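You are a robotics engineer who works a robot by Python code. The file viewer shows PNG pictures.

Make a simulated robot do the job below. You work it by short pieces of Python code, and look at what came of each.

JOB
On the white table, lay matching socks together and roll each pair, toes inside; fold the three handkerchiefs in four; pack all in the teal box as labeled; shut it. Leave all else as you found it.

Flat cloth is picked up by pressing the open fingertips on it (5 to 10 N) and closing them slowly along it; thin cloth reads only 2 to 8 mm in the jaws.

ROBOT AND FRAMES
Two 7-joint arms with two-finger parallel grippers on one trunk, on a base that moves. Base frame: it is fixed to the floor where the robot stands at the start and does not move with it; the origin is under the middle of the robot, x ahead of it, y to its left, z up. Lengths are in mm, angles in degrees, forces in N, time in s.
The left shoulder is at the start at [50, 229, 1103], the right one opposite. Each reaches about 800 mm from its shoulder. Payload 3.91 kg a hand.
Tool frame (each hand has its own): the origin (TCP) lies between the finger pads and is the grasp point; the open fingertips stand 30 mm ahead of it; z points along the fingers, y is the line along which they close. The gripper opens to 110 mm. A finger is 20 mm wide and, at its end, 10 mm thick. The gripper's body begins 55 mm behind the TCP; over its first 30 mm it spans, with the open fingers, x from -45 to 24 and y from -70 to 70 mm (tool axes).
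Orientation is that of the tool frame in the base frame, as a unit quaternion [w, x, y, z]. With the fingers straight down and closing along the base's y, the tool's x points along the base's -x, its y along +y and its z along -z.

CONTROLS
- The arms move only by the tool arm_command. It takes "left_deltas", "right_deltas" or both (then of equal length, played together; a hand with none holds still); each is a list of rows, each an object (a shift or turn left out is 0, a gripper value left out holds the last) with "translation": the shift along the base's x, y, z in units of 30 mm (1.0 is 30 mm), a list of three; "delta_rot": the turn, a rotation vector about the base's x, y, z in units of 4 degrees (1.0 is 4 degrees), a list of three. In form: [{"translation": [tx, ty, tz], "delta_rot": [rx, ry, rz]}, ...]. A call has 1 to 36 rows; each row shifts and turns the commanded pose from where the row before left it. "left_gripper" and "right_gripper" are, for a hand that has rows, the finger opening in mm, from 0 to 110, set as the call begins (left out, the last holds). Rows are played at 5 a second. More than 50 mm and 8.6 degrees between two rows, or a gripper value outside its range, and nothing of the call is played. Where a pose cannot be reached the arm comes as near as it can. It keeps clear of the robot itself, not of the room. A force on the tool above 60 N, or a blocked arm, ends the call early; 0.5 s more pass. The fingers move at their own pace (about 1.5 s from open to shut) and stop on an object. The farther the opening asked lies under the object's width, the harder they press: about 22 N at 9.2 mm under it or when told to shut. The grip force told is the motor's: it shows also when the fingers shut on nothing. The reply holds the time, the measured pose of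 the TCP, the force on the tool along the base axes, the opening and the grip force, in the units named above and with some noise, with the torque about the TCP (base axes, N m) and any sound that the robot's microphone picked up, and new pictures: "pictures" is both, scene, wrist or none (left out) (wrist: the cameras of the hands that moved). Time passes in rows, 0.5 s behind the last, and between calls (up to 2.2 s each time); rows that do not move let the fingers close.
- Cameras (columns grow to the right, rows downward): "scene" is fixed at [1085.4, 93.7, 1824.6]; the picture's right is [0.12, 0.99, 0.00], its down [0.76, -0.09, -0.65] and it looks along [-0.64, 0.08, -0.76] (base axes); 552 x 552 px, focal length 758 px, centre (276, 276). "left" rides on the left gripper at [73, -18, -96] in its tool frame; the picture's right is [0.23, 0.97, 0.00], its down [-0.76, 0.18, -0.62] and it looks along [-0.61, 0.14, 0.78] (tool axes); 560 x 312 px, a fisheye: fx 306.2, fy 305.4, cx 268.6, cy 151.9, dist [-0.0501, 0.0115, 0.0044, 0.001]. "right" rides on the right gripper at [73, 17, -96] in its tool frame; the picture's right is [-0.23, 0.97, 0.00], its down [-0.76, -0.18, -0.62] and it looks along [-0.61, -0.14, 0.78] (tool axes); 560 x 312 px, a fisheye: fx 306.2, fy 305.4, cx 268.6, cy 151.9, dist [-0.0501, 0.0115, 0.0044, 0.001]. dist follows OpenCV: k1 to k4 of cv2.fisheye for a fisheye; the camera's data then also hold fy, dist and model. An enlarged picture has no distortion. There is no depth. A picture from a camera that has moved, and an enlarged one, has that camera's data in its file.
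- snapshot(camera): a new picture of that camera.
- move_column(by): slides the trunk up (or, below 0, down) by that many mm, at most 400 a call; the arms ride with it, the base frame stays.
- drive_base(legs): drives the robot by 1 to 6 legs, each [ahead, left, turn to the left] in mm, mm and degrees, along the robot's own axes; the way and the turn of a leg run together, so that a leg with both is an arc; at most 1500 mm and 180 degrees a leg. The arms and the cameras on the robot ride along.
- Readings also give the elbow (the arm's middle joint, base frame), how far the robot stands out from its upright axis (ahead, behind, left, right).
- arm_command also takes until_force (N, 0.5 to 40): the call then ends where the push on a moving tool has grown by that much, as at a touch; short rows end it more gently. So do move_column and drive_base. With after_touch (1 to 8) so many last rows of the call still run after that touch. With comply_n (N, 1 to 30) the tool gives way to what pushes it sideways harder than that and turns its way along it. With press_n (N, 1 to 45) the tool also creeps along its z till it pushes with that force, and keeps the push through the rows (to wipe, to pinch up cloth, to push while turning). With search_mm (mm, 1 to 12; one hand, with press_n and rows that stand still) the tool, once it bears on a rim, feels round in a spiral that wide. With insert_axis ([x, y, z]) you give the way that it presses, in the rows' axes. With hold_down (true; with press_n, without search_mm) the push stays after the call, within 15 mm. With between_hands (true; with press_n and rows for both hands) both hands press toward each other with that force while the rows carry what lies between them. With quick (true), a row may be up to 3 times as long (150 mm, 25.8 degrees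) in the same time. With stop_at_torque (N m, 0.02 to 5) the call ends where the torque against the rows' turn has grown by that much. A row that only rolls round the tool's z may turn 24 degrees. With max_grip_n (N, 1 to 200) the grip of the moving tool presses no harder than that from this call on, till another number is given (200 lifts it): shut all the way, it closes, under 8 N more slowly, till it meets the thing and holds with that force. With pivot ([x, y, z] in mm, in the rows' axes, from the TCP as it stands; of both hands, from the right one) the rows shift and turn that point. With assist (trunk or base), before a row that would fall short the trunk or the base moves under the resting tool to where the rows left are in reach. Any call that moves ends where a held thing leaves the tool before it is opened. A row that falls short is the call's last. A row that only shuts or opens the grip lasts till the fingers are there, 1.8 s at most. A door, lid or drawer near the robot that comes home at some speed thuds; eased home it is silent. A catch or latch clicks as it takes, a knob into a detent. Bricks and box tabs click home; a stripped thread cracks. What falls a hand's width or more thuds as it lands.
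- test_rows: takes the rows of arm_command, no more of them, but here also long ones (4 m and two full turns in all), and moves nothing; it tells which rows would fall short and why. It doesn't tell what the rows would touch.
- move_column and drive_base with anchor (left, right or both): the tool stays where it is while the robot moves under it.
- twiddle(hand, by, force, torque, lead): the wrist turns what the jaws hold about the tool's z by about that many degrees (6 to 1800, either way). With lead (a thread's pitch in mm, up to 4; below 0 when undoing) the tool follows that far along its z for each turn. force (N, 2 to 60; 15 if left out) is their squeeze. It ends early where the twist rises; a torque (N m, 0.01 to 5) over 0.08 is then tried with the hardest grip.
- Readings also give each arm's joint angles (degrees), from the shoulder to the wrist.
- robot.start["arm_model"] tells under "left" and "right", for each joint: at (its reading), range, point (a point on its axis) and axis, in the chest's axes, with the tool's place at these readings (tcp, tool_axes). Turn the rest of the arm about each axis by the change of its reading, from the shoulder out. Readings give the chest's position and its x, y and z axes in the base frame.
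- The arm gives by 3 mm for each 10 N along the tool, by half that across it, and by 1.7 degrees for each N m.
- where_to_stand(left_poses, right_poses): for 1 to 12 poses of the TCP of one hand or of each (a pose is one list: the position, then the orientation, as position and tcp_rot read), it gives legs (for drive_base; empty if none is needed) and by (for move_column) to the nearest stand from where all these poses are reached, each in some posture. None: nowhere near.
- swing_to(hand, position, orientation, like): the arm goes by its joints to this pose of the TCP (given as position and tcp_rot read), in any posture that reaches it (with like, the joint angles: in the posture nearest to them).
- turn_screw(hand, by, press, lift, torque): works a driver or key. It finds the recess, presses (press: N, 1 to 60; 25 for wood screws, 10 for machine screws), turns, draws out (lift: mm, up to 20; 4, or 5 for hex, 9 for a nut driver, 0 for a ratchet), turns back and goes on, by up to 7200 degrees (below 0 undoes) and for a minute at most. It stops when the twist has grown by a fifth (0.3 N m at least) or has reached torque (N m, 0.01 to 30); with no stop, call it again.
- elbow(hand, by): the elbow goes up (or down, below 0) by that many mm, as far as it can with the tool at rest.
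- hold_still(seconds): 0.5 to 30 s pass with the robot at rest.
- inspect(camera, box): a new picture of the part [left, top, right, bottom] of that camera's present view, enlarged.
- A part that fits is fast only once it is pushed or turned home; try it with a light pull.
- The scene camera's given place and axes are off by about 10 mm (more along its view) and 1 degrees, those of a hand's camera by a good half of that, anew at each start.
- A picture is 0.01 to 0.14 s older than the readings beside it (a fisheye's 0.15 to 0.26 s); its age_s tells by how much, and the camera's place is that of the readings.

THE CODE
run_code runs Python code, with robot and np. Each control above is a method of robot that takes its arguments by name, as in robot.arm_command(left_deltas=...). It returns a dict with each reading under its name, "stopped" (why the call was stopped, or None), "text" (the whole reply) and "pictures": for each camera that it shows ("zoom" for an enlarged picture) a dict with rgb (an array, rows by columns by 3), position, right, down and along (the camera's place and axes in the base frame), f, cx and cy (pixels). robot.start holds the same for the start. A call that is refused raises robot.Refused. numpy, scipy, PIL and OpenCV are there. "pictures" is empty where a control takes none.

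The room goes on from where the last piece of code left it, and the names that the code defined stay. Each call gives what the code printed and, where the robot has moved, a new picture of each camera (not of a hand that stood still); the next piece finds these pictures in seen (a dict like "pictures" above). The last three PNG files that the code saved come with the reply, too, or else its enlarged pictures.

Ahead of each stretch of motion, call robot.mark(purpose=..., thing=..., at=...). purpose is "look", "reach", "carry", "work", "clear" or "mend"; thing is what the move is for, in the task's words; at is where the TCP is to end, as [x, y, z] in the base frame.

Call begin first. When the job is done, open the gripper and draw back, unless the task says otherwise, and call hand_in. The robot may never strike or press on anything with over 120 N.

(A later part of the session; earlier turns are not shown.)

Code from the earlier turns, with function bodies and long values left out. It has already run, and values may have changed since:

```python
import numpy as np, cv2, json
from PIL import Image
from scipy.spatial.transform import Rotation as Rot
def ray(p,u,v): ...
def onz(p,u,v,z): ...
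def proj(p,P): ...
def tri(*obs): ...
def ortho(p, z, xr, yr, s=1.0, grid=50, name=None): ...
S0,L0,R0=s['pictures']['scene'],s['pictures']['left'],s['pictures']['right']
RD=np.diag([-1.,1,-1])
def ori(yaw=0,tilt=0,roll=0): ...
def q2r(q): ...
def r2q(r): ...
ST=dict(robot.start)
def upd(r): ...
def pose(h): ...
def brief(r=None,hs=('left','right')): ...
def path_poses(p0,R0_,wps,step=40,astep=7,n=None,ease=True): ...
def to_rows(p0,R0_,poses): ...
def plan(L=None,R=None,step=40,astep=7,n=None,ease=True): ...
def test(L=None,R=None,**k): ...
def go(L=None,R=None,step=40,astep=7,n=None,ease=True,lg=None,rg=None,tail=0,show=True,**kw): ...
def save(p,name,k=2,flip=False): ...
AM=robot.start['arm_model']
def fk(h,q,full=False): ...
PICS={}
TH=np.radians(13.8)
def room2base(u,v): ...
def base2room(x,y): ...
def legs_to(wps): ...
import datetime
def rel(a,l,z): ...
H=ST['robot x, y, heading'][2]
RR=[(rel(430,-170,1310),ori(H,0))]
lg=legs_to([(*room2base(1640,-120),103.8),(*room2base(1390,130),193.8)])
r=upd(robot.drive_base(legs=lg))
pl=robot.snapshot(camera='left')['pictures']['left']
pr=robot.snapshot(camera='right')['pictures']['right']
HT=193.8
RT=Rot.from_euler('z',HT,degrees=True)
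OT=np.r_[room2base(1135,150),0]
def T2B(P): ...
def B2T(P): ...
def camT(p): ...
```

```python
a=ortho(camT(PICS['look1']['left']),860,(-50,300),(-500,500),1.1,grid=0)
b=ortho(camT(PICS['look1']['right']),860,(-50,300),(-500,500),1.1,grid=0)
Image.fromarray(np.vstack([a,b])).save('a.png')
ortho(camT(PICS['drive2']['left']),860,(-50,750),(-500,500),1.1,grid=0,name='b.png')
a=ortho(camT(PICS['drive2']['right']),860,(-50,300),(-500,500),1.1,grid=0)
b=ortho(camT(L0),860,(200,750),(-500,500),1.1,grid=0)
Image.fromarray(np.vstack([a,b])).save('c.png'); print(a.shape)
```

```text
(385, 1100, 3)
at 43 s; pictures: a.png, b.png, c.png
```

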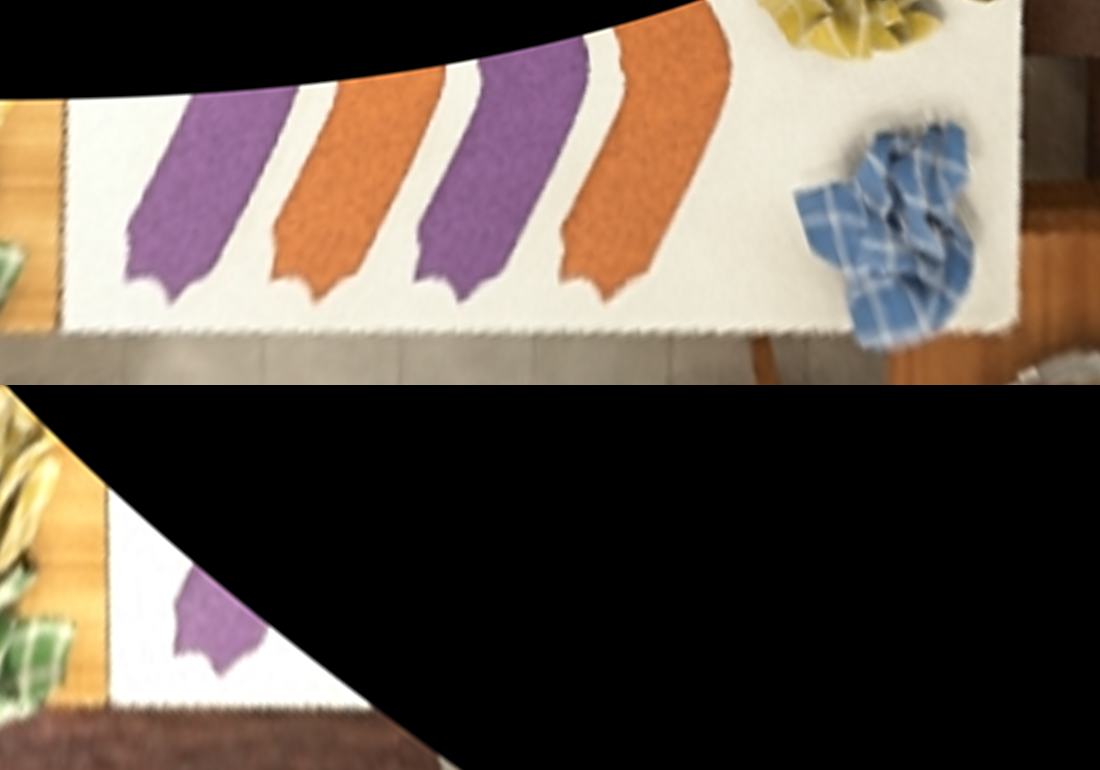

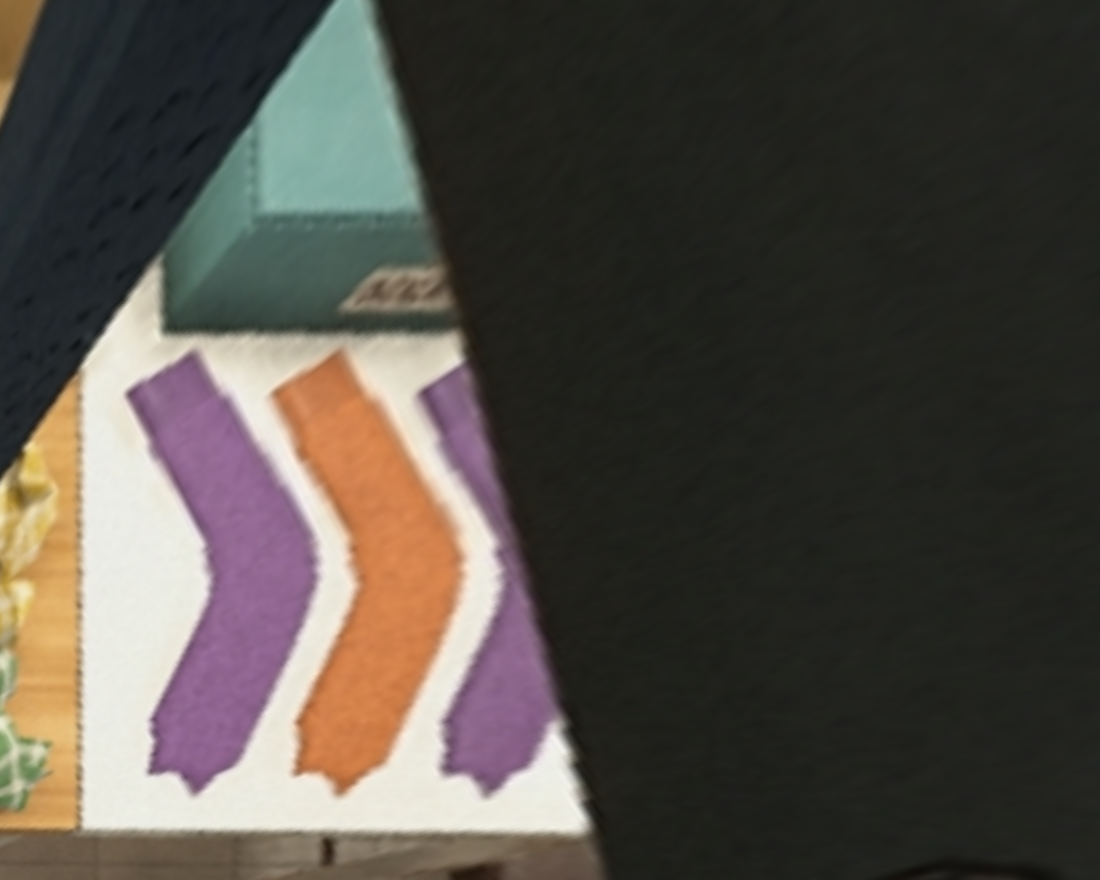

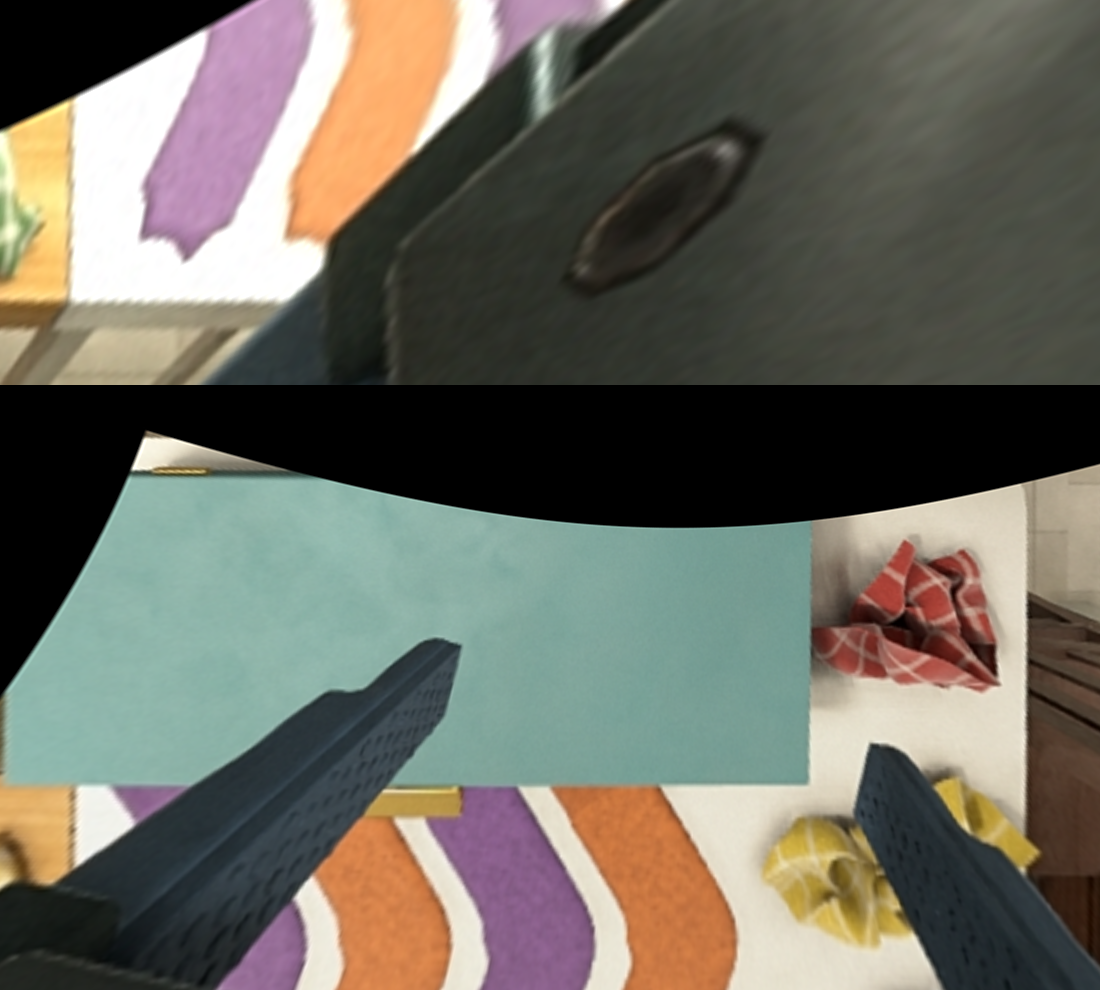

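```python
from scipy.optimize import least_squares
OBS=[]  # (camera name, picture in T frame, point name, u, v)
def add_o(cam,p,pts,top=750,left=500,s=1.1,z=860,r0=0):
    p=camT(p)
    for n,(c,r) in pts.items():
        uv=proj(p,[top-(r-r0)/s,left-c/s,z]); OBS.append((cam,p,n,uv[0],uv[1]))
def add_p(cam,p,pts):
    p=camT(p)
    for n,(u,v) in pts.items(): OBS.append((cam,p,n,u,v))
add_o('left',PICS['drive3']['left'],dict(c1l=(120,383),c1r=(194,337),c2l=(263,381),c2r=(336,337),c3l=(407,381),c3r=(481,336),c4l=(552,382),c4r=(626,336),bbl=(159,321),bbr=(787,318),Lfl=(146,260),Lfr=(877,254),Ltl=(469,288),Ltr=(562,289),tbl=(86,52)))
add_o('right',PICS['drive3']['right'],dict(c1l=(86,392),c1r=(165,348),c2l=(233,393),c2r=(311,348),c3l=(378,393),c4l=(523,393),c4r=(598,349),bbl=(131,331),bbr=(757,333),Lfl=(15,257),Lfr=(767,262)))
add_o('left',PICS['look2']['left'],dict(c1l=(110,395),c2l=(255,395),c4l=(544,396),Lfl=(71,376),Lfr=(811,378),Ltl=(398,406),Ltr=(488,406),t2=(323,801),t3=(468,802),t4=(612,799)))
add_o('left',PICS['look1']['left'],dict(t1=(172,304),t2=(317,304),t3=(461,303),t4=(606,302),tfl=(61,331)),top=300)
add_o('right',PICS['look1']['right'],dict(t1=(221,677),tfl=(109,706)),top=300,r0=385)
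add_o('left',PICS['drive2']['left'],dict(c1l=(126,393),c1r=(198,349),c2l=(271,393),c2r=(343,348),t1=(196,797),t2=(341,797),t3=(488,799),tfl=(79,830),bbl=(163,333),Lfl=(255,215)))
add_o('right',PICS['drive2']['right'],dict(t1=(186,261),tfl=(69,302)),top=300)
add_o('left',L0,dict(Lfr=(809,783),Ltr=(461,816),Lh1=(181,471)),r0=385)
add_p('right',R0,dict(Lbl=(257.5,159.5),tbl=(208.5,117.5),Lh1=(347.5,119)))
add_p('scene',S0,dict(Lbl=(80,376.5),Lfr=(529,376),Lfl=(117,524),Lbr=(450.5,264),Ltr=(369.5,452),Ltl=(319.5,470.5),tbl=(41,411),Lh1=(160,351),c4r=(429.5,452),c4l=(399.5,494.5),c3r=(343.5,483.5),c3l=(309,529),c2r=(251.5,517),bbr=(513,410.5),bbl=(128,551)))
def corr(p,c):
    M=np.array([p['right'],p['down'],p['along']]).T
    U,_,Vt=np.linalg.svd(M); M=U@Vt
    q=dict(p); q['position']=np.array(p['position'])+M@c[3:6]
    M2=M@Rot.from_rotvec(np.radians(c[:3])).as_matrix()
    q['right'],q['down'],q['along']=M2.T
    return q
CAMS=['left','right','scene']
def fit(zt_known=None):
    names=sorted({o[2] for o in OBS}); 
    x0=[np.zeros(18),[860,950]]
    for n in names:
        o=[o for o in OBS if o[2]==n][0]; x0.append(onz(o[1],o[3],o[4],950 if n[0]=='L' else 860))
    x0=np.concatenate(x0)
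    def res(x):
        C={c:x[6*i:6*i+6] for i,c in enumerate(CAMS)}; P=dict(zip(names,x[20:].reshape(-1,3))); r=[]
        for c,p,n,u,v in OBS: r+=list((proj(corr(p,C[c]),P[n])-[u,v])/0.7)
        for c in CAMS: r+=list(C[c][:3]/(1 if c=='scene' else .8))+list(C[c][3:]/(10 if c=='scene' else 4))
        for n in names:
            if n[0]=='L': r.append((P[n][2]-x[19])/3)
            elif n[0]!='F': r.append((P[n][2]-x[18]-(0 if n[:2] in('tb','tf','bb') else 3))/1.5)
        if zt_known: r.append((x[18]-zt_known)/1.0)
        return np.array(r)
    o=least_squares(res,x0,loss='soft_l1'); x=o.x
    CAL={c:x[6*i:6*i+6] for i,c in enumerate(CAMS)}; P=dict(zip(names,x[20:].reshape(-1,3)))
    rr=res(x)[:2*len(OBS)].reshape(-1,2)*.7
    print('rms',np.sqrt((rr**2).mean()),'z',x[18:20]); print({c:v.round(2) for c,v in CAL.items()})
    print([(o_[0],o_[2],e.round(1)) for o_,e in zip(OBS,rr) if np.abs(e).max()>1.3])
    return CAL,P
CAL,PT=fit()
for n,v in PT.items(): print(n,v.round(1))
```

```text
rms 0.44629640263605347 z [844.2064406  935.63338551]
{'left': array([ 0.66,  0.78,  0.39, -3.74, -2.55,  4.21]), 'right': array([-0.36, -1.27, -0.42, -8.21, -0.05,  3.77]), 'scene': array([ 0.12,  0.29,  0.1 ,  4.99, 14.39,  5.84])}
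[('left', 'Lfr', array([-3.1, -1.7]))]
Lbl [673.5 358.6 936.1]
Lbr [ 672.6 -215.3  935.6]
Lfl [453.1 359.9 935.4]
Lfr [ 453.5 -211.9  937.8]
Lh1 [677.9 245.  932.5]
Ltl [429.9 108.7 935.7]
Ltr [430.   39.  935.8]
bbl [455.  359.  844.4]
bbr [ 455.4 -213.6  844.5]
c1l [396.8 394.2 847.9]
c1r [438.4 326.5 847. ]
c2l [397.1 263.5 848.1]
c2r [439.4 196.7 846.7]
c3l [397.4 132.9 847.9]
c3r [438.9  64.7 847.2]
c4l [396.9   1.5 848.7]
c4r [438.6 -66.5 847.4]
t1 [ 30.9 330.4 847.1]
t2 [ 30.1 200.6 846.9]
t3 [ 28.7  70.3 846.7]
t4 [ 31.8 -60.4 847.2]
tbl [704.6 428.2 838.6]
tfl [  1.2 432.6 843.5]
at 43 s; pictures: none, as the robot has not moved
```

```python
ZT=844.
def cam(p,name): return corr(camT(p),CAL[name])
def snap(name): return cam(robot.snapshot(camera=name)['pictures'][name],name)
def pose(h): return B2T(ST[h+'_position']), RT.inv()*q2r(ST[h+'_tcp_rot'])
def to_rows(p0,R0_,poses):
    rows=[]
    for p,R in poses:
        rows.append({'translation':[float(v) for v in RT.apply(p-p0)/30],'delta_rot':[float(v) for v in RT.apply(np.degrees((R*R0_.inv()).as_rotvec()))/4]})
        p0,R0_=p,R
    return rows
def force(h): return RT.inv().apply(ST[h+'_ft_force'])
def baseT():
    x,y,h=ST['robot x, y, heading']; return np.r_[B2T([x,y,0])[:2],(h-HT+180)%360-180]
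def brief(r=None,hs=('left','right')):
    np.set_printoptions(suppress=True,precision=1)
    for h in hs:
        p,R=pose(h); e=(R*Rot.from_matrix(RD).inv()).as_euler('ZYX',degrees=True)
        print(h,p.round(1),'ytr',np.round([e[0],-e[1],e[2]],1),'F',force(h).round(1),'w',ST[h+'_width'],'g',ST[h+'_grasp_force'],'elb',B2T(ST[h+'_elbow']).round(),'j',np.round(ST[h+'_joint angles']).astype(int))
    print('t',ST['time_s'],'base',baseT().round(1),'chest z',ST['chest position'][2],'stopped',ST.get('stopped'))
def mark(purpose,thing,at): robot.mark(purpose=purpose,thing=thing,at=[round(float(v)) for v in T2B(at)])
brief()
z=robot.inspect(camera='scene',box=[300,420,552,552])
z=robot.inspect(camera='right',box=[260,0,440,110])
z=robot.inspect(camera='right',box=[150,0,310,200])
```

```text
left [ 211.7  335.9 1349.8] ytr [13.9  3.3  0.1] F [0.2 0.  0. ] w 110.0 g 0.1 elb [ -76.  429. 1476.] j [-29 138  44  78 128 -97  36]
right [ 171.1 -161.1 1309.8] ytr [-0.   0.1 -0.4] F [0.3 0.  0.2] w 110.0 g 0.0 elb [   1. -397. 1423.] j [ 126   38  -97   94  -60  103 -122]
t 43.1 base [-257.3    5.4   -0.3] chest z 1272.5 stopped None
at 43 s; pictures: 028_zoom.png, 029_zoom.png, 030_zoom.png
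```

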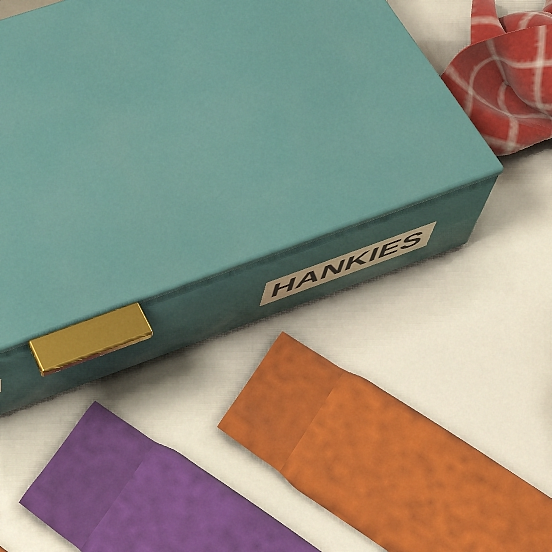

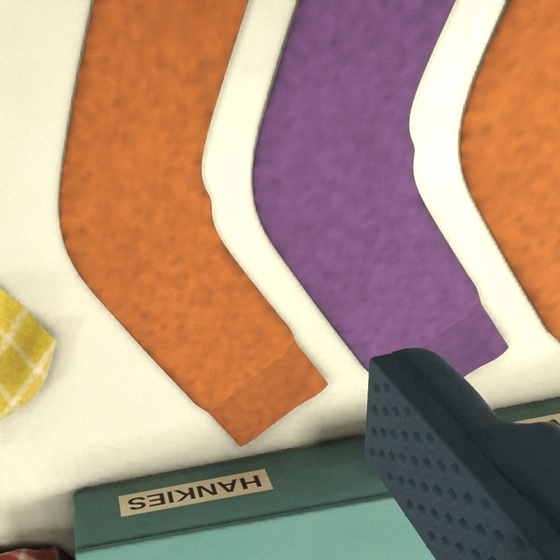

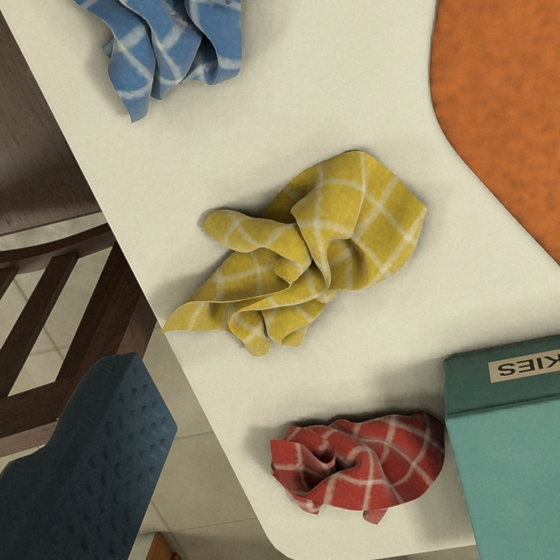

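```python
ortho(cam(PICS['look2']['left'],'left'),847,(-20,470),(-450,450),1.25,name='a.png');
# own IK for planning: best posture over elbow swivel
def chestT(bx,by,bh,cz): return np.array([bx,by,cz]),Rot.from_euler('z',bh,degrees=True)
LIM=np.array(AM['left']['range'])
def ik(h,P,R,q0,base=None,iters=60):
    if base is None:
        b=baseT(); base=(b[0],b[1],b[2],ST['chest position'][2])
    c,Rc=chestT(*base); Pl=Rc.inv().apply(np.array(P,float)-c); Tl=(Rc.inv()*R).as_matrix()
    q=np.array(q0,float)
    for _ in range(iters):
        p,T,pts,axs=fk(h,q,True)
        e=np.r_[(Pl-p)/300,Rot.from_matrix(Tl@T.T).as_rotvec()]
        if np.linalg.norm(e)<1e-3: break
        J=np.vstack([np.cross(axs,p-pts).T/300,axs.T])
        w=np.clip(np.minimum(q-LIM[:,0],LIM[:,1]-q)/25,0.05,1); W=np.diag(w)
        dq=W@J.T@np.linalg.solve(J@W@J.T+1e-3*np.eye(6),e)
        m=np.abs(dq).max()
        if m>0.3: dq*=0.3/m
        q=np.clip(q+np.degrees(dq),LIM[:,0],LIM[:,1])
    p,T,pts,axs=fk(h,q,True)
    return q,np.linalg.norm(Pl-p)+3*np.degrees(Rot.from_matrix(Tl@T.T).magnitude()),Rc.apply(pts[3])+c
base=(-195,200,0,1210)
for h,lst,q0 in(('right',[([380,75,872],ori(31,25)),([380,200,1040],ori(31,25)),([380,337,872],ori(31,25))],[70,40,-60,70,-70,80,-100]),('left',[([72,55,874],ori(-25,0)),([72,180,1040],ori(-25,0)),([72,317,874],ori(-25,0))],[30,60,-40,100,100,-80,30])):
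    for P,R in lst:
        q,e,el=ik(h,P,R,q0,base); print(h,P,q.round(),round(e,1),el.round()); q0=q
```

```text
right [380, 75, 872] [  64.   32.  -81.   81. -119.   58. -159.] 0.0 [ 103. -177. 1095.]
right [380, 200, 1040] [  80.   15.  -74.   80. -115.   79. -149.] 0.2 [ 155.  -93. 1161.]
right [380, 337, 872] [  67.  -13.  -84.   42. -125.   59. -151.] 0.0 [ 130.   62. 1098.]
left [72, 55, 874] [  49.  -11.  -84.   91.   49. -102.   70.] 0.0 [  83.  351. 1014.]
left [72, 180, 1040] [  69.    6.  -70.  122.   80. -115.   85.] 0.1 [ 147.  443. 1106.]
left [72, 317, 874] [  29.   36.  -62.  132.   44. -108.   51.] 0.1 [-11. 595. 984.]
at 43 s; pictures: a.png
```

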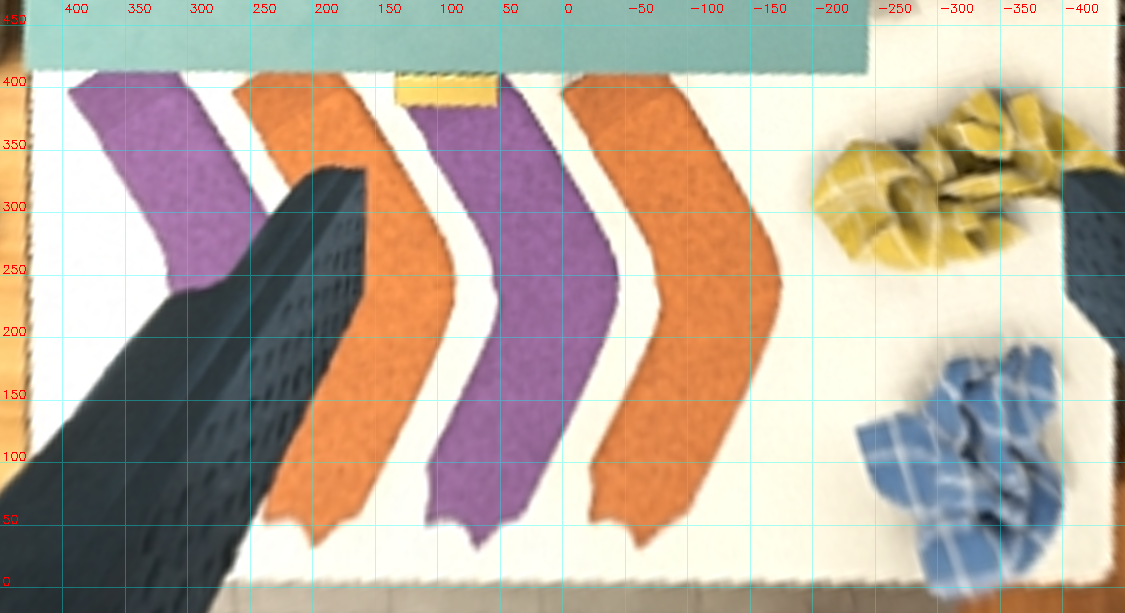

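```python
def drive_T(X,Y,H=0,**k):
    B=T2B([X,Y,0]); lg=legs_to([(B[0],B[1],HT+H)]); r=upd(robot.drive_base(legs=lg,**k)); return r
def swing(h,P,R,like=None):
    k=dict(hand=h,position=[float(v) for v in T2B(P)],orientation=r2q(RT*R))
    if like is not None: k['like']=[float(v) for v in like]
    return upd(robot.swing_to(**k))
mark('reach','purple sock',[370,60,1080])
t0=ST['time_s']; r=drive_T(-205,190); print(r['stopped'],ST['time_s']-t0)
r=upd(robot.move_column(by=-60)); brief()
try:
    r=swing('right',[350,40,1080],ori(31,25),like=[85,25,-78,85,70,-80,25]); brief(hs=['right'])
except robot.Refused as e: print('refused',e)
```

```text
None 2.6000000000000014
left [ 259.8  518.4 1291.3] ytr [14.1  3.3  0.1] F [-0.1 -0.1  0. ] w 110.0 g 0.0 elb [ -27.  612. 1416.] j [-29 139  44  78 128 -97  36]
right [ 221.    21.5 1250.4] ytr [ 0.2  0.2 -0.3] F [ 0.   0.1 -0.1] w 110.0 g 0.0 elb [  53. -214. 1363.] j [ 126   38  -97   94  -60  103 -122]
t 47.0 base [-207.7  189.2    0.1] chest z 1212.8 stopped None
right [ 350.    39.7 1079.3] ytr [30.7 25.1  0.1] F [ 1.  -0.1 -0.1] w 110.0 g 0.0 elb [  93. -220. 1167.] j [ 78  39 -66  95  72 -84  22]
t 52.0 base [-207.7  189.2    0.1] chest z 1212.5 stopped None
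at 52 s; pictures: scene, right, left
```

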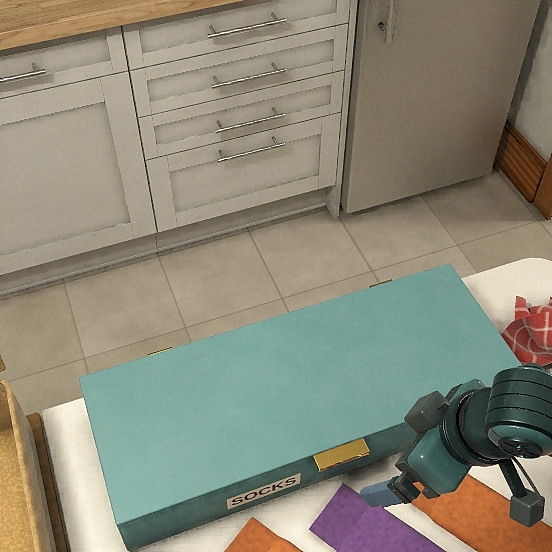

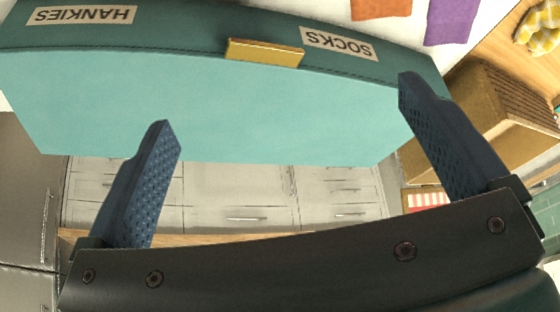

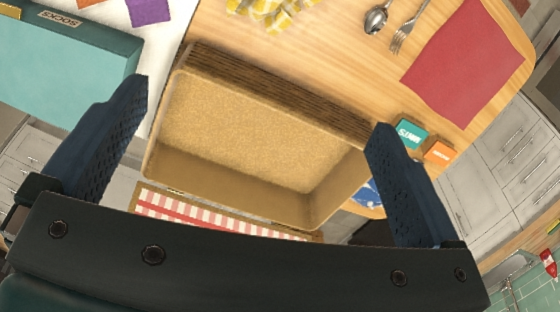

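```python
mark('reach','purple sock',[50,85,990])
q,e,el=ik('left',[50,85,990],ori(-25,0),[50,30,-60,115,75,-105,70]); print(q,e,el)
r=swing('left',[50,85,990],ori(-25,0),like=q); brief()
pl=snap('left'); ortho(pl,847,(-20,470),(-200,400),1.5,name='a.png');
```

```text
[  63.5   -7.2  -78.3  107.2   67.8 -110.9   82.4] 0.0019082314015196119 [ 116.8  360.5 1080. ]
left [ 49.8  85.5 989.8] ytr [-24.8   0.1   0. ] F [-0.2 -0.3  0. ] w 110.0 g 0.1 elb [ 131.  367. 1112.] j [  70   -6  -83  108   74 -104   85]
right [ 350.    40.1 1079.8] ytr [30.7 25.1  0.1] F [ 1.1 -0.2  0. ] w 110.0 g 0.0 elb [  93. -220. 1167.] j [ 78  39 -66  95  72 -84  22]
t 57.2 base [-207.7  189.2    0.1] chest z 1212.4 stopped None
at 57 s; pictures: scene, left, a.png
```

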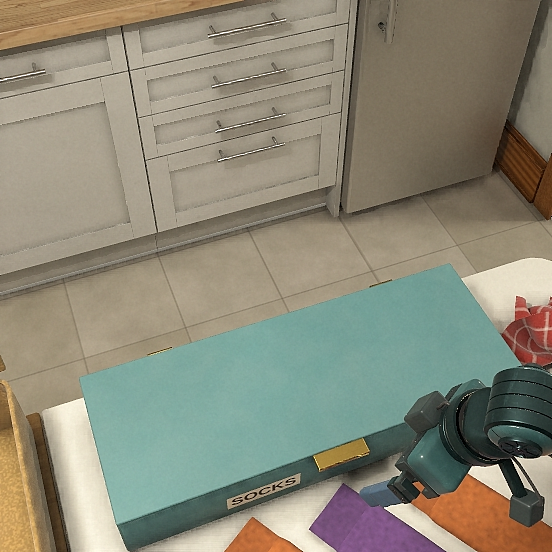

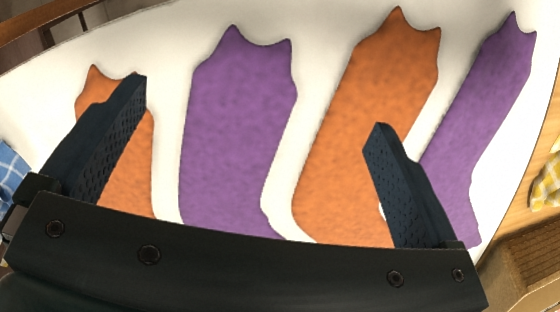

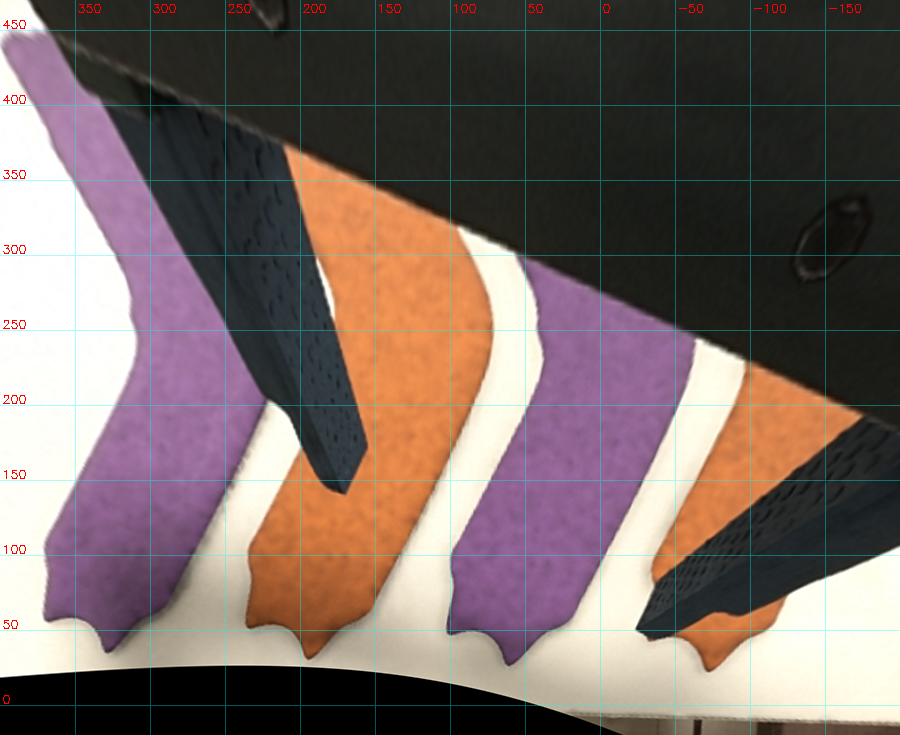

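```python
r=robot.snapshot(camera='left'); p=r['pictures']['left']; print(p['age_s'],r.get('time_s'),r['text'][:300])
pl=cam(p,'left'); ortho(pl,847,(-20,470),(-200,400),1.5,name='a.png')
Image.fromarray(np.vstack([p['rgb'],PICS['drive3']['left']['rgb']])).save('b.png')
```

```text
0.192 None taken
at 57 s; pictures: a.png, b.png
```

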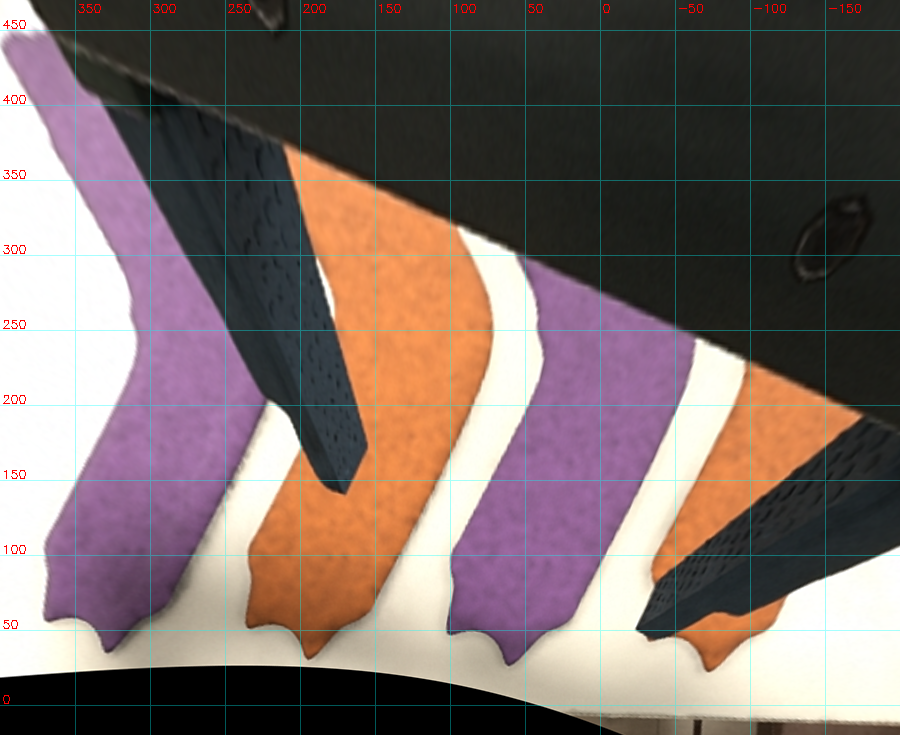

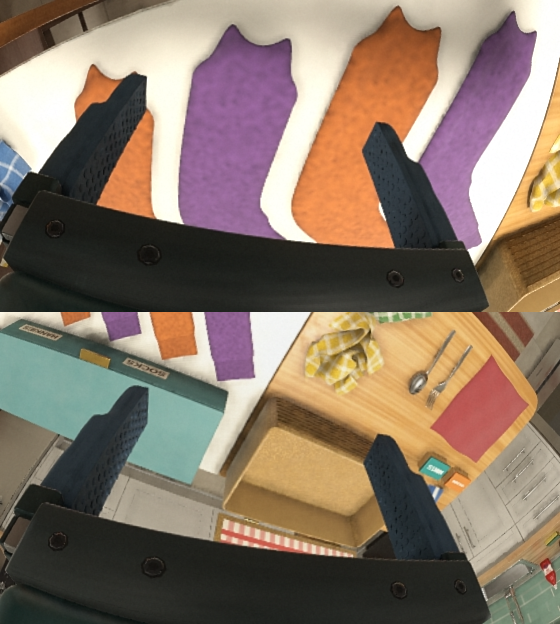

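```python
r=upd(robot.hold_still(seconds=0.5)); brief()
r=robot.snapshot(camera='left'); p=r['pictures']['left']
pl=cam(p,'left'); ortho(pl,847,(-20,470),(-200,400),1.5,name='a.png');
```

```text
left [ 50.1  85.3 989.9] ytr [-24.8   0.   -0.1] F [-0.1 -0.1  0.1] w 110.0 g 0.0 elb [ 131.  367. 1112.] j [  70   -6  -83  108   74 -104   85]
right [ 350.    40.  1079.8] ytr [30.7 25.1  0.1] F [ 1.2 -0.1  0. ] w 110.0 g 0.0 elb [  93. -220. 1167.] j [ 78  39 -66  95  72 -84  22]
t 57.8 base [-207.7  189.2    0.1] chest z 1212.4 stopped None
at 58 s; pictures: scene, a.png
```

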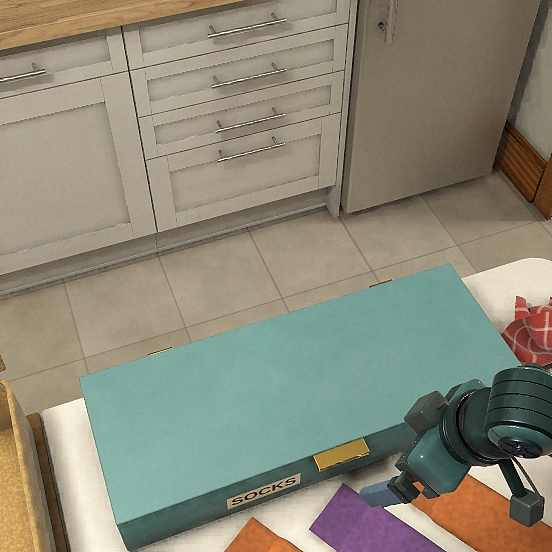

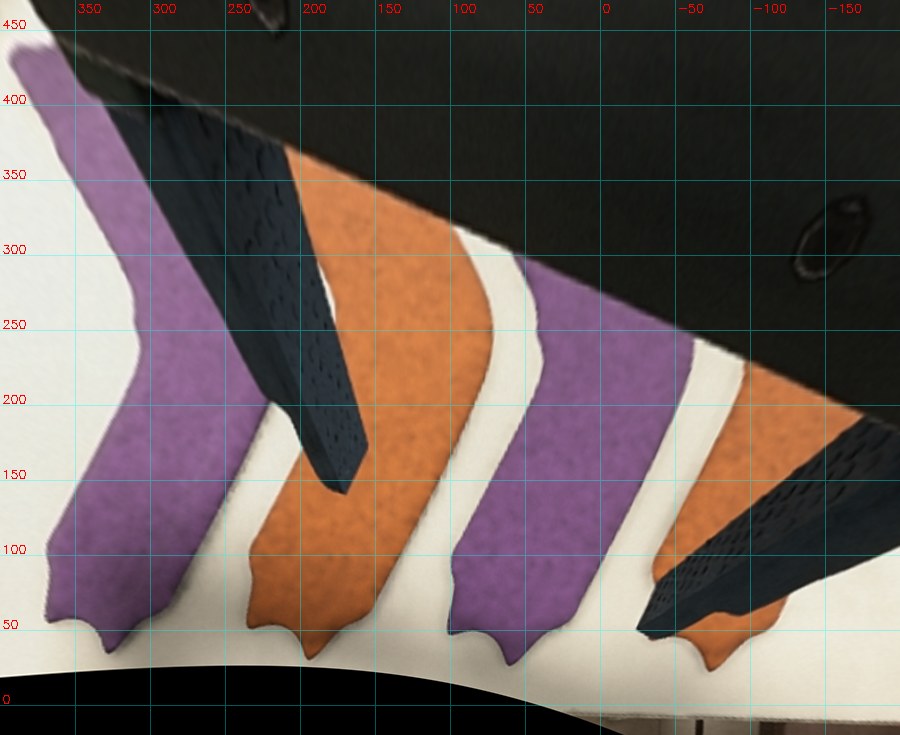

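```python
pnew=p
def crops(im,pts,k=6,h=18):
    return np.hstack([cv2.resize(im[v-h:v+h,u-h:u+h],None,fx=k,fy=k,interpolation=cv2.INTER_CUBIC) for u,v in pts])
pts=[(58,229),(153,255),(399,278),(460,274),(140,80),(383,128)]
def br(x): return np.clip(x.astype(float)*2.2,0,255).astype(np.uint8)
Image.fromarray(np.vstack([br(crops(x['rgb'],pts,5)) for x in(L0,PICS['drive3']['left'],pnew)])).save('a.png')
for nm,im in (('drive3',PICS['drive3']['left']['rgb']),('new',pnew['rgb'])):
    out=[]
    for u,v in pts[:4]:
        t=L0['rgb'][v-12:v+12,u-12:u+12].mean(2).astype(np.float32); w=im[v-20:v+20,u-20:u+20].mean(2).astype(np.float32)
        t=cv2.resize(t,None,fx=4,fy=4,interpolation=cv2.INTER_CUBIC);w=cv2.resize(w,None,fx=4,fy=4,interpolation=cv2.INTER_CUBIC)
        m=cv2.matchTemplate(w,t,cv2.TM_CCOEFF_NORMED); _,mx,_,loc=cv2.minMaxLoc(m); out.append((loc[0]/4-8,loc[1]/4-8,round(mx,2)))
    print(nm,out)
print({k:v for k,v in pnew.items() if k!='rgb'})
P,R=np.array(ST['left_position']),q2r(ST['left_tcp_rot'])
print(R.inv().apply(pnew['position']-P),[R.inv().apply(pnew[k]).round(3).tolist() for k in('right','down','along')])
P,R=np.array(robot.start['left_position']),q2r(robot.start['left_tcp_rot'])
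print(R.inv().apply(L0['position']-P),[R.inv().apply(L0[k]).round(3).tolist() for k in('right','down','along')])
```

```text
drive3 [(0.25, 0.0, 0.76), (0.0, -0.25, 0.61), (0.0, 0.0, 0.61), (0.0, 0.5, 0.4)]
new [(-2.75, -0.25, 0.59), (-4.0, -0.5, 0.53), (-3.5, 0.5, 0.65), (-3.25, 1.25, 0.36)]
{'position': array([1113. ,  323.9, 1085.3]), 'right': array([ 0., -1., -0.]), 'down': array([-0.8, -0. ,  0.6]), 'along': array([-0.6, -0. , -0.8]), 'f': 306.2, 'cx': 268.6, 'cy': 151.9, 'fy': 305.4, 'dist': array([-0.1,  0. ,  0. ,  0. ]), 'model': 'fisheye', 'age_s': 0.171}
[ 73.  -16.7 -95.4] [[0.226, 0.974, 0.002], [-0.762, 0.178, -0.623], [-0.607, 0.14, 0.782]]
[ 72.3 -17.2 -95.6] [[0.226, 0.974, -0.001], [-0.761, 0.176, -0.624], [-0.608, 0.141, 0.781]]
at 58 s; pictures: a.png
```

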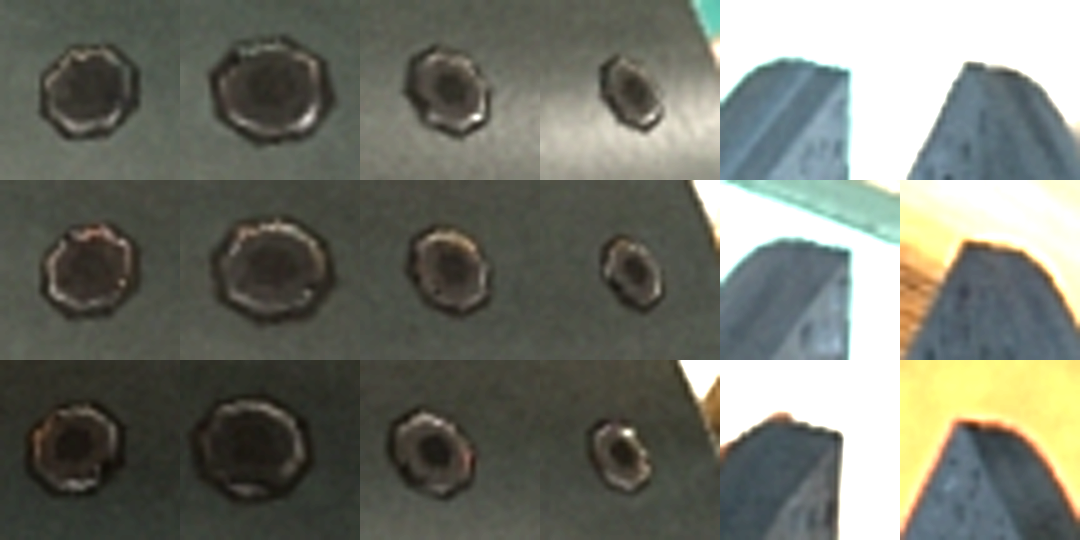

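```python
np.set_printoptions(suppress=True,precision=2)
pr=snap('right'); a=ortho(pr,847,(330,560),(-250,450),1.5); b=ortho(pr,936,(380,700),(-250,450),1.5)
Image.fromarray(np.vstack([a,b])).save('a.png')
```

```text
at 58 s; pictures: a.png
```

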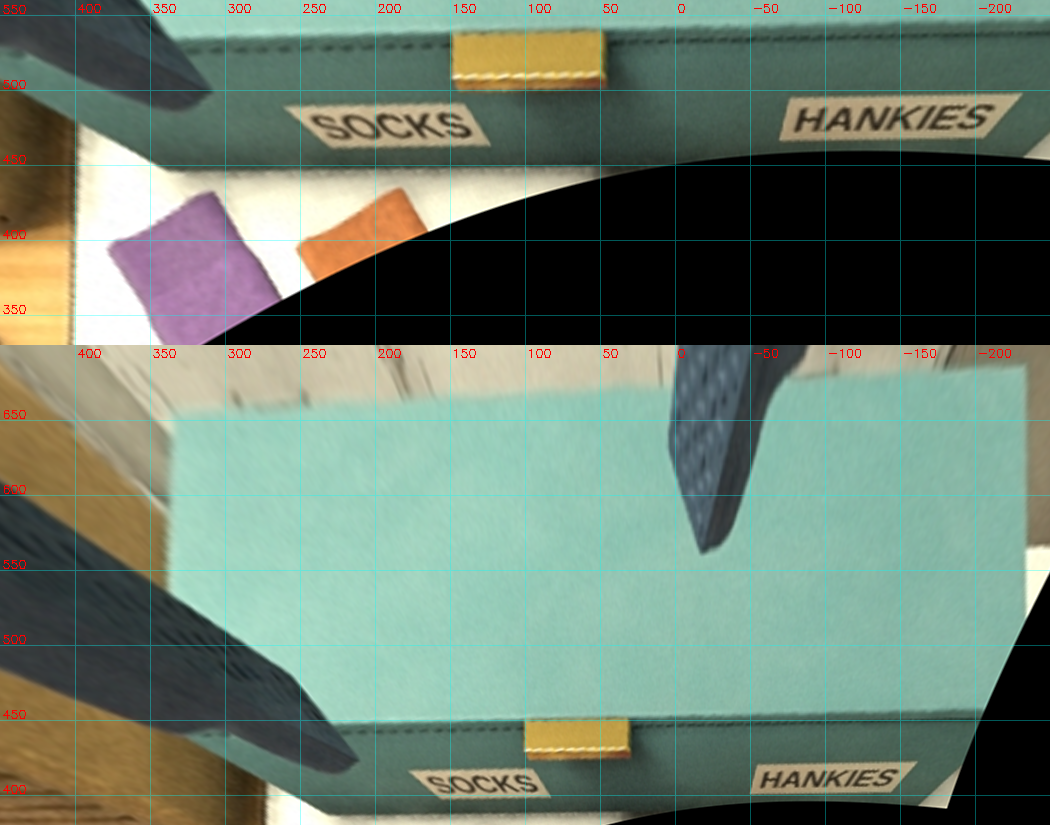

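```python
praw_r=robot.snapshot(camera='right')['pictures']['right']
def add_c(camn,praw,pts,top,left,s,z,r0=0):
    pc=cam(praw,camn); p=camT(praw)
    for n,(c,r) in pts.items():
        uv=proj(pc,[top-(r-r0)/s,left-c/s,z]); OBS.append((camn,p,n,uv[0],uv[1]))
add_c('right',praw_r,dict(c1l=(107,246),c1r=(213,190),c2l=(296,248),c2r=(402,186),bbl=(168,170)),560,450,1.5,847)
add_c('right',praw_r,dict(Ltl=(525,750),Ltr=(629,748),Lbr=(1025,365),Lbl=(174,412)),700,450,1.5,936,r0=345)
add_c('left',pnew,dict(t1=(109,654),t2=(309,660),t3=(511,666),t4=(711,672)),470,400,1.5,847)
CAL,PT=fit()
for n,v in PT.items(): print(n,v.round(1))
print('toe3 now',onz(cam(pnew,'left'),*OBS[-2][3:],PT['t3'][2]))
```

```text
rms 1.043405848935496 z [835.37 928.5 ]
{'left': array([ 0.6 ,  0.45,  0.3 ,  1.47, -8.51,  9.55]), 'right': array([ 0.11, -2.11, -0.22,  1.84, -2.13,  6.86]), 'scene': array([ 0.05,  0.71,  0.26, -0.23, 18.23, 14.41])}
[('left', 'c1r', array([-1.3,  0. ])), ('left', 'bbl', array([-1.4,  0.4])), ('left', 'Lfr', array([-2.5, -1.9])), ('right', 'c3l', array([-1.6, -0.1])), ('right', 'c4l', array([-1.9, -0.1])), ('right', 'Lfr', array([-1.9,  0.9])), ('left', 't3', array([1.7, 0.6])), ('left', 't4', array([1.9, 2.2])), ('left', 't1', array([ 1.1, -1.3])), ('left', 't2', array([ 1.8, -0.7])), ('left', 't3', array([3.5, 0.3])), ('left', 't4', array([3.5, 1.6])), ('right', 'tfl', array([1.4, 0.1])), ('left', 't1', array([1.3, 0.2])), ('right', 't1', array([ 2. , -0.5])), ('left', 'Lh1', array([0.3, 1.7])), ('right', 'Lh1', array([-1.4, -0.1])), ('right', 'c1l', array([2.3, 0.5])), ('right', 'c1r', array([1.3, 2.3])), ('right', 'c2r', array([1.2, 1.7])), ('right', 'bbl', array([0.6, 2.7])), ('right', 'Ltr', array([ 0.1, -1.5])), ('right', 'Lbr', array([ 4.6, -0.6])), ('right', 'Lbl',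 array([2.5, 4. ])), ('left', 't4', array([ 2., -0.]))]
Lbl [672.6 354.3 928.6]
Lbr [ 663.2 -212.4  938.2]
Lfl [454.1 359.1 927.7]
Lfr [ 452.9 -213.9  928.2]
Lh1 [677.3 241.2 927. ]
Ltl [430.3 108.  928.5]
Ltr [430.6  37.7 928. ]
bbl [456.8 357.4 834.3]
bbr [ 453.4 -214.5  836.3]
c1l [397.6 394.  838.4]
c1r [440.  324.9 836.2]
c2l [397.  263.5 838.7]
c2r [440.5 194.8 836.1]
c3l [397.5 132.2 839.2]
c3r [438.8  63.5 838.3]
c4l [396.4   0.7 839.9]
c4r [437.5 -67.2 839.2]
t1 [ 33.1 330.1 839.2]
t2 [ 29.9 198.1 838.6]
t3 [ 26.2  63.4 837.8]
t4 [ 22.3 -68.9 838.7]
tbl [704.9 424.8 831. ]
tfl [  0.1 433.1 835.8]
toe3 now [ 25.97  62.96 837.77]
at 58 s; pictures: none, as the robot has not moved
```

```python
JL0=[-24.3,132.8,38.4,79.7,127.6,-101.2,17.2];JR0=[122.4,21.5,-88,102.6,-57.2,96.1,-96.7]
JL1=[-10.7,129.8,36.5,98.3,113.5,-81.6,44.2];JR1=[146.5,40.5,-99.4,113.2,-72.6,102.0,-88.0]
JL2=[-29.5,138.6,43.6,78.2,127.7,-97.3,35.8];JR2=[126.2,37.6,-97.2,93.8,-60.5,103.2,-122.3]
VIEWS=[('left',L0,JL0,0),('right',R0,JR0,0),('left',PICS['look1']['left'],JL1,0),('right',PICS['look1']['right'],JR1,0),('left',PICS['look2']['left'],JL2,0),
('left',PICS['drive2']['left'],JL2,1),('right',PICS['drive2']['right'],JR2,1),('left',PICS['drive3']['left'],JL2,2),('right',PICS['drive3']['right'],JR2,2),
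('left',pnew,list(ST['left_joint angles']),3),('right',praw_r,list(ST['right_joint angles']),3),('scene',S0,None,0)]
def vidx(o):
    return int(np.argmin([np.linalg.norm(camT(v[1])['position']-o[1]['position']) for v in VIEWS]))
CT={'left':(np.array([72.5,-17.2,-95.6]),np.array([[0.226,0.974,0],[-0.761,0.176,-0.624],[-0.608,0.141,0.781]]).T),'right':(np.array([72.5,17.2,-95.6]),np.array([[-0.226,0.974,0],[-0.761,-0.176,-0.624],[-0.608,-0.141,0.781]]).T)}
def jcorr(h,q,d):
    p,T,pts,axs=fk(h,q,True); c=p+T@CT[h][0]; M=T@CT[h][1]
    return np.vstack([M.T@axs.T, M.T@np.cross(axs,c-pts).T*np.pi/180])  # 6x7 in camera axes
def fit2(zt=None):
    names=sorted({o[2] for o in OBS}); VI=[vidx(o) for o in OBS]
    JJ=[None if v[2] is None else jcorr(v[0],v[2],None) for v in VIEWS]; PV=[camT(v[1]) for v in VIEWS]
    nb=max(v[3] for v in VIEWS)
    x0=np.concatenate([np.zeros(18),[845,937],np.zeros(14),np.zeros(3*nb)]+[PT[n] if n in PT else onz(*[(o[1],o[3],o[4]) for o in OBS if o[2]==n][0],847) for n in names]); k=34+3*nb
    def cams(x):
        out=[]
        for v,J,p in zip(VIEWS,JJ,PV):
            i=CAMS.index(v[0]); c=x[6*i:6*i+6].copy()
            if J is not None: c=c+J@x[20+7*i:27+7*i]
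            p=corr(p,c)
            if v[3]>0:
                b=x[34+3*(v[3]-1):37+3*(v[3]-1)]; Rb=Rot.from_euler('z',b[2],degrees=True).as_matrix(); o=np.array([-200,190,0.])
                p['position']=Rb@(p['position']-o)+o+[b[0],b[1],0]
                for kk in('right','down','along'): p[kk]=Rb@p[kk]
            out.append(p)
        return out
    def res(x):
        C=cams(x); P=dict(zip(names,x[k:].reshape(-1,3))); r=[]
        for (c,p,n,u,v),i in zip(OBS,VI): r+=list((proj(C[i],P[n])-[u,v])/0.7)
        for i,c in enumerate(CAMS): r+=list(x[6*i:6*i+3]/(.7 if c=='scene' else .4))+list(x[6*i+3:6*i+6]/(10 if c=='scene' else 3))
        r+=list(x[20:34]/0.3)+list((x[34:k].reshape(-1,3)/[4,4,.3]).ravel())
        for n in names:
            if n[0]=='L': r.append((P[n][2]-x[19])/2)
            else: r.append((P[n][2]-x[18]-(0 if n[:2] in('tb','tf','bb') else 3))/1.)
        if zt: r.append((x[18]-zt)/2.0)
        return np.array(r)
    o=least_squares(res,x0,loss='soft_l1'); x=o.x
    rr=res(x)[:2*len(OBS)].reshape(-1,2)*.7
    print('rms',np.sqrt((rr**2).mean()),'z',x[18:20]); print(x[:18].reshape(3,6),x[20:34].reshape(2,7),x[34:k].reshape(-1,3),sep='\n')
    print([(o_[0],o_[2],e.round(1)) for o_,e in zip(OBS,rr) if np.abs(e).max()>1.5])
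    return x,dict(zip(names,x[k:].reshape(-1,3)))
XC,PT=fit2()
print({n:v.round().tolist() for n,v in PT.items()})
```

```text
rms 0.3941774605910212 z [854.81 945.86]
[[-0.    0.48 -0.06  2.15  0.3   0.37]
 [-0.43 -0.67 -0.21 -3.96  0.71  0.57]
 [ 0.15  0.56  0.31  3.24  8.93  3.94]]
[[-0.23  0.57  0.31 -0.14  0.29 -0.41  0.12]
 [-0.08  0.11  0.4  -0.42 -0.2   1.    0.01]]
[[ 1.29  0.57 -0.05]
 [ 1.36 -0.51 -0.27]
 [-0.73  1.29 -0.04]]
[('left', 'Lfr', array([-2.6, -1.3]))]
{'Lbl': [673.0, 354.0, 947.0], 'Lbr': [669.0, -216.0, 947.0], 'Lfl': [454.0, 357.0, 946.0], 'Lfr': [452.0, -213.0, 946.0], 'Lh1': [677.0, 242.0, 943.0], 'Ltl': [430.0, 107.0, 946.0], 'Ltr': [430.0, 38.0, 946.0], 'bbl': [456.0, 356.0, 855.0], 'bbr': [453.0, -214.0, 855.0], 'c1l': [399.0, 392.0, 859.0], 'c1r': [440.0, 323.0, 857.0], 'c2l': [398.0, 262.0, 859.0], 'c2r': [440.0, 194.0, 857.0], 'c3l': [398.0, 131.0, 858.0], 'c3r': [439.0, 63.0, 858.0], 'c4l': [397.0, 1.0, 859.0], 'c4r': [438.0, -67.0, 858.0], 't1': [33.0, 330.0, 858.0], 't2': [31.0, 200.0, 858.0], 't3': [30.0, 69.0, 858.0], 't4': [28.0, -62.0, 857.0], 'tbl': [703.0, 422.0, 853.0], 'tfl': [2.0, 433.0, 855.0]}
at 58 s; pictures: none, as the robot has not moved
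```

```python
def setcal(x):
    global CAL,DQ
    CAL={c:x[6*i:6*i+6] for i,c in enumerate(CAMS)}; DQ={'left':x[20:27],'right':x[27:34]}
setcal(XC); ZT=855.
def cam(p,name,q=None):
    c=CAL[name].copy()
    if name!='scene':
        q=ST[name+'_joint angles'] if q is None else q
        c=c+jcorr(name,q,None)@DQ[name]
    r=corr(camT(p),c); r['raw']=p; r['q']=q; return r
def told(h): return B2T(ST[h+'_position']), RT.inv()*q2r(ST[h+'_tcp_rot'])
def pose(h):
    P,R=told(h); q=np.array(ST[h+'_joint angles'])
    p0,T0=fk(h,q); p1,T1=fk(h,q+DQ[h])
    return P+R.apply(T0.T@(p1-p0)), R*Rot.from_matrix(T0.T@T1)
def tipz(h):
    P,R=pose(h); w=ST[h+'_width']/2
    return min((P+R.apply([x,y,30]))[2] for x in(-8,8) for y in(-w-8,-w,w,w+8))
for h in('left','right'): print(pose(h)[0]-told(h)[0])
pl=snap('left'); print('toe',onz(pl,*OBS[-2][3:],858))
mark('reach','purple sock',[84,60,887])
r=go([([84,60,905],ori(-25,0))],[([372,70,960],ori(31,25))],lg=44,rg=44)
r=go([([84,60,870],ori(-25,0))],None,step=5,ease=False,until_force=4,pictures='wrist'); print(tipz('left'))
a=ortho(snap('right'),858,(300,500),(-100,250),2.5,name='a.png')
```

```text
[ 2.84  3.47 -0.61]
[ 4.54 -0.66  2.86]
toe [ 30.32  67.82 858.  ]
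left [ 83.1  59.9 904.5] ytr [-25.   -0.3   0.2] F [-0.2 -0.1  0.2] w 43.7 g 0.0 elb [ 122.  353. 1096.] j [ 68  -8 -93  93  68 -91  76]
right [372.4  70.2 959.3] ytr [31.5 25.  -0.2] F [ 1.3 -0.3  0. ] w 43.7 g 0.2 elb [  97. -189. 1114.] j [ 68  32 -72  87  62 -72  20]
t 59.2 base [-207.7  189.2    0.1] chest z 1212.3 stopped None
left [ 83.3  59.9 886.6] ytr [-24.8   0.1   0.1] F [0.1 0.2 1.7] w 43.7 g 0.0 elb [ 120.  355. 1088.] j [ 66  -8 -95  92  66 -89  75]
t 60.8 base [-207.7  189.2    0.1] chest z 1212.2 stopped stopped in row 6 (left hand): the force on the tool changed by as much as was asked; the commanded pose now lies on the row's line, as far along as the tool got
856.5995541669593
at 61 s; pictures: scene, right, left, a.png
```

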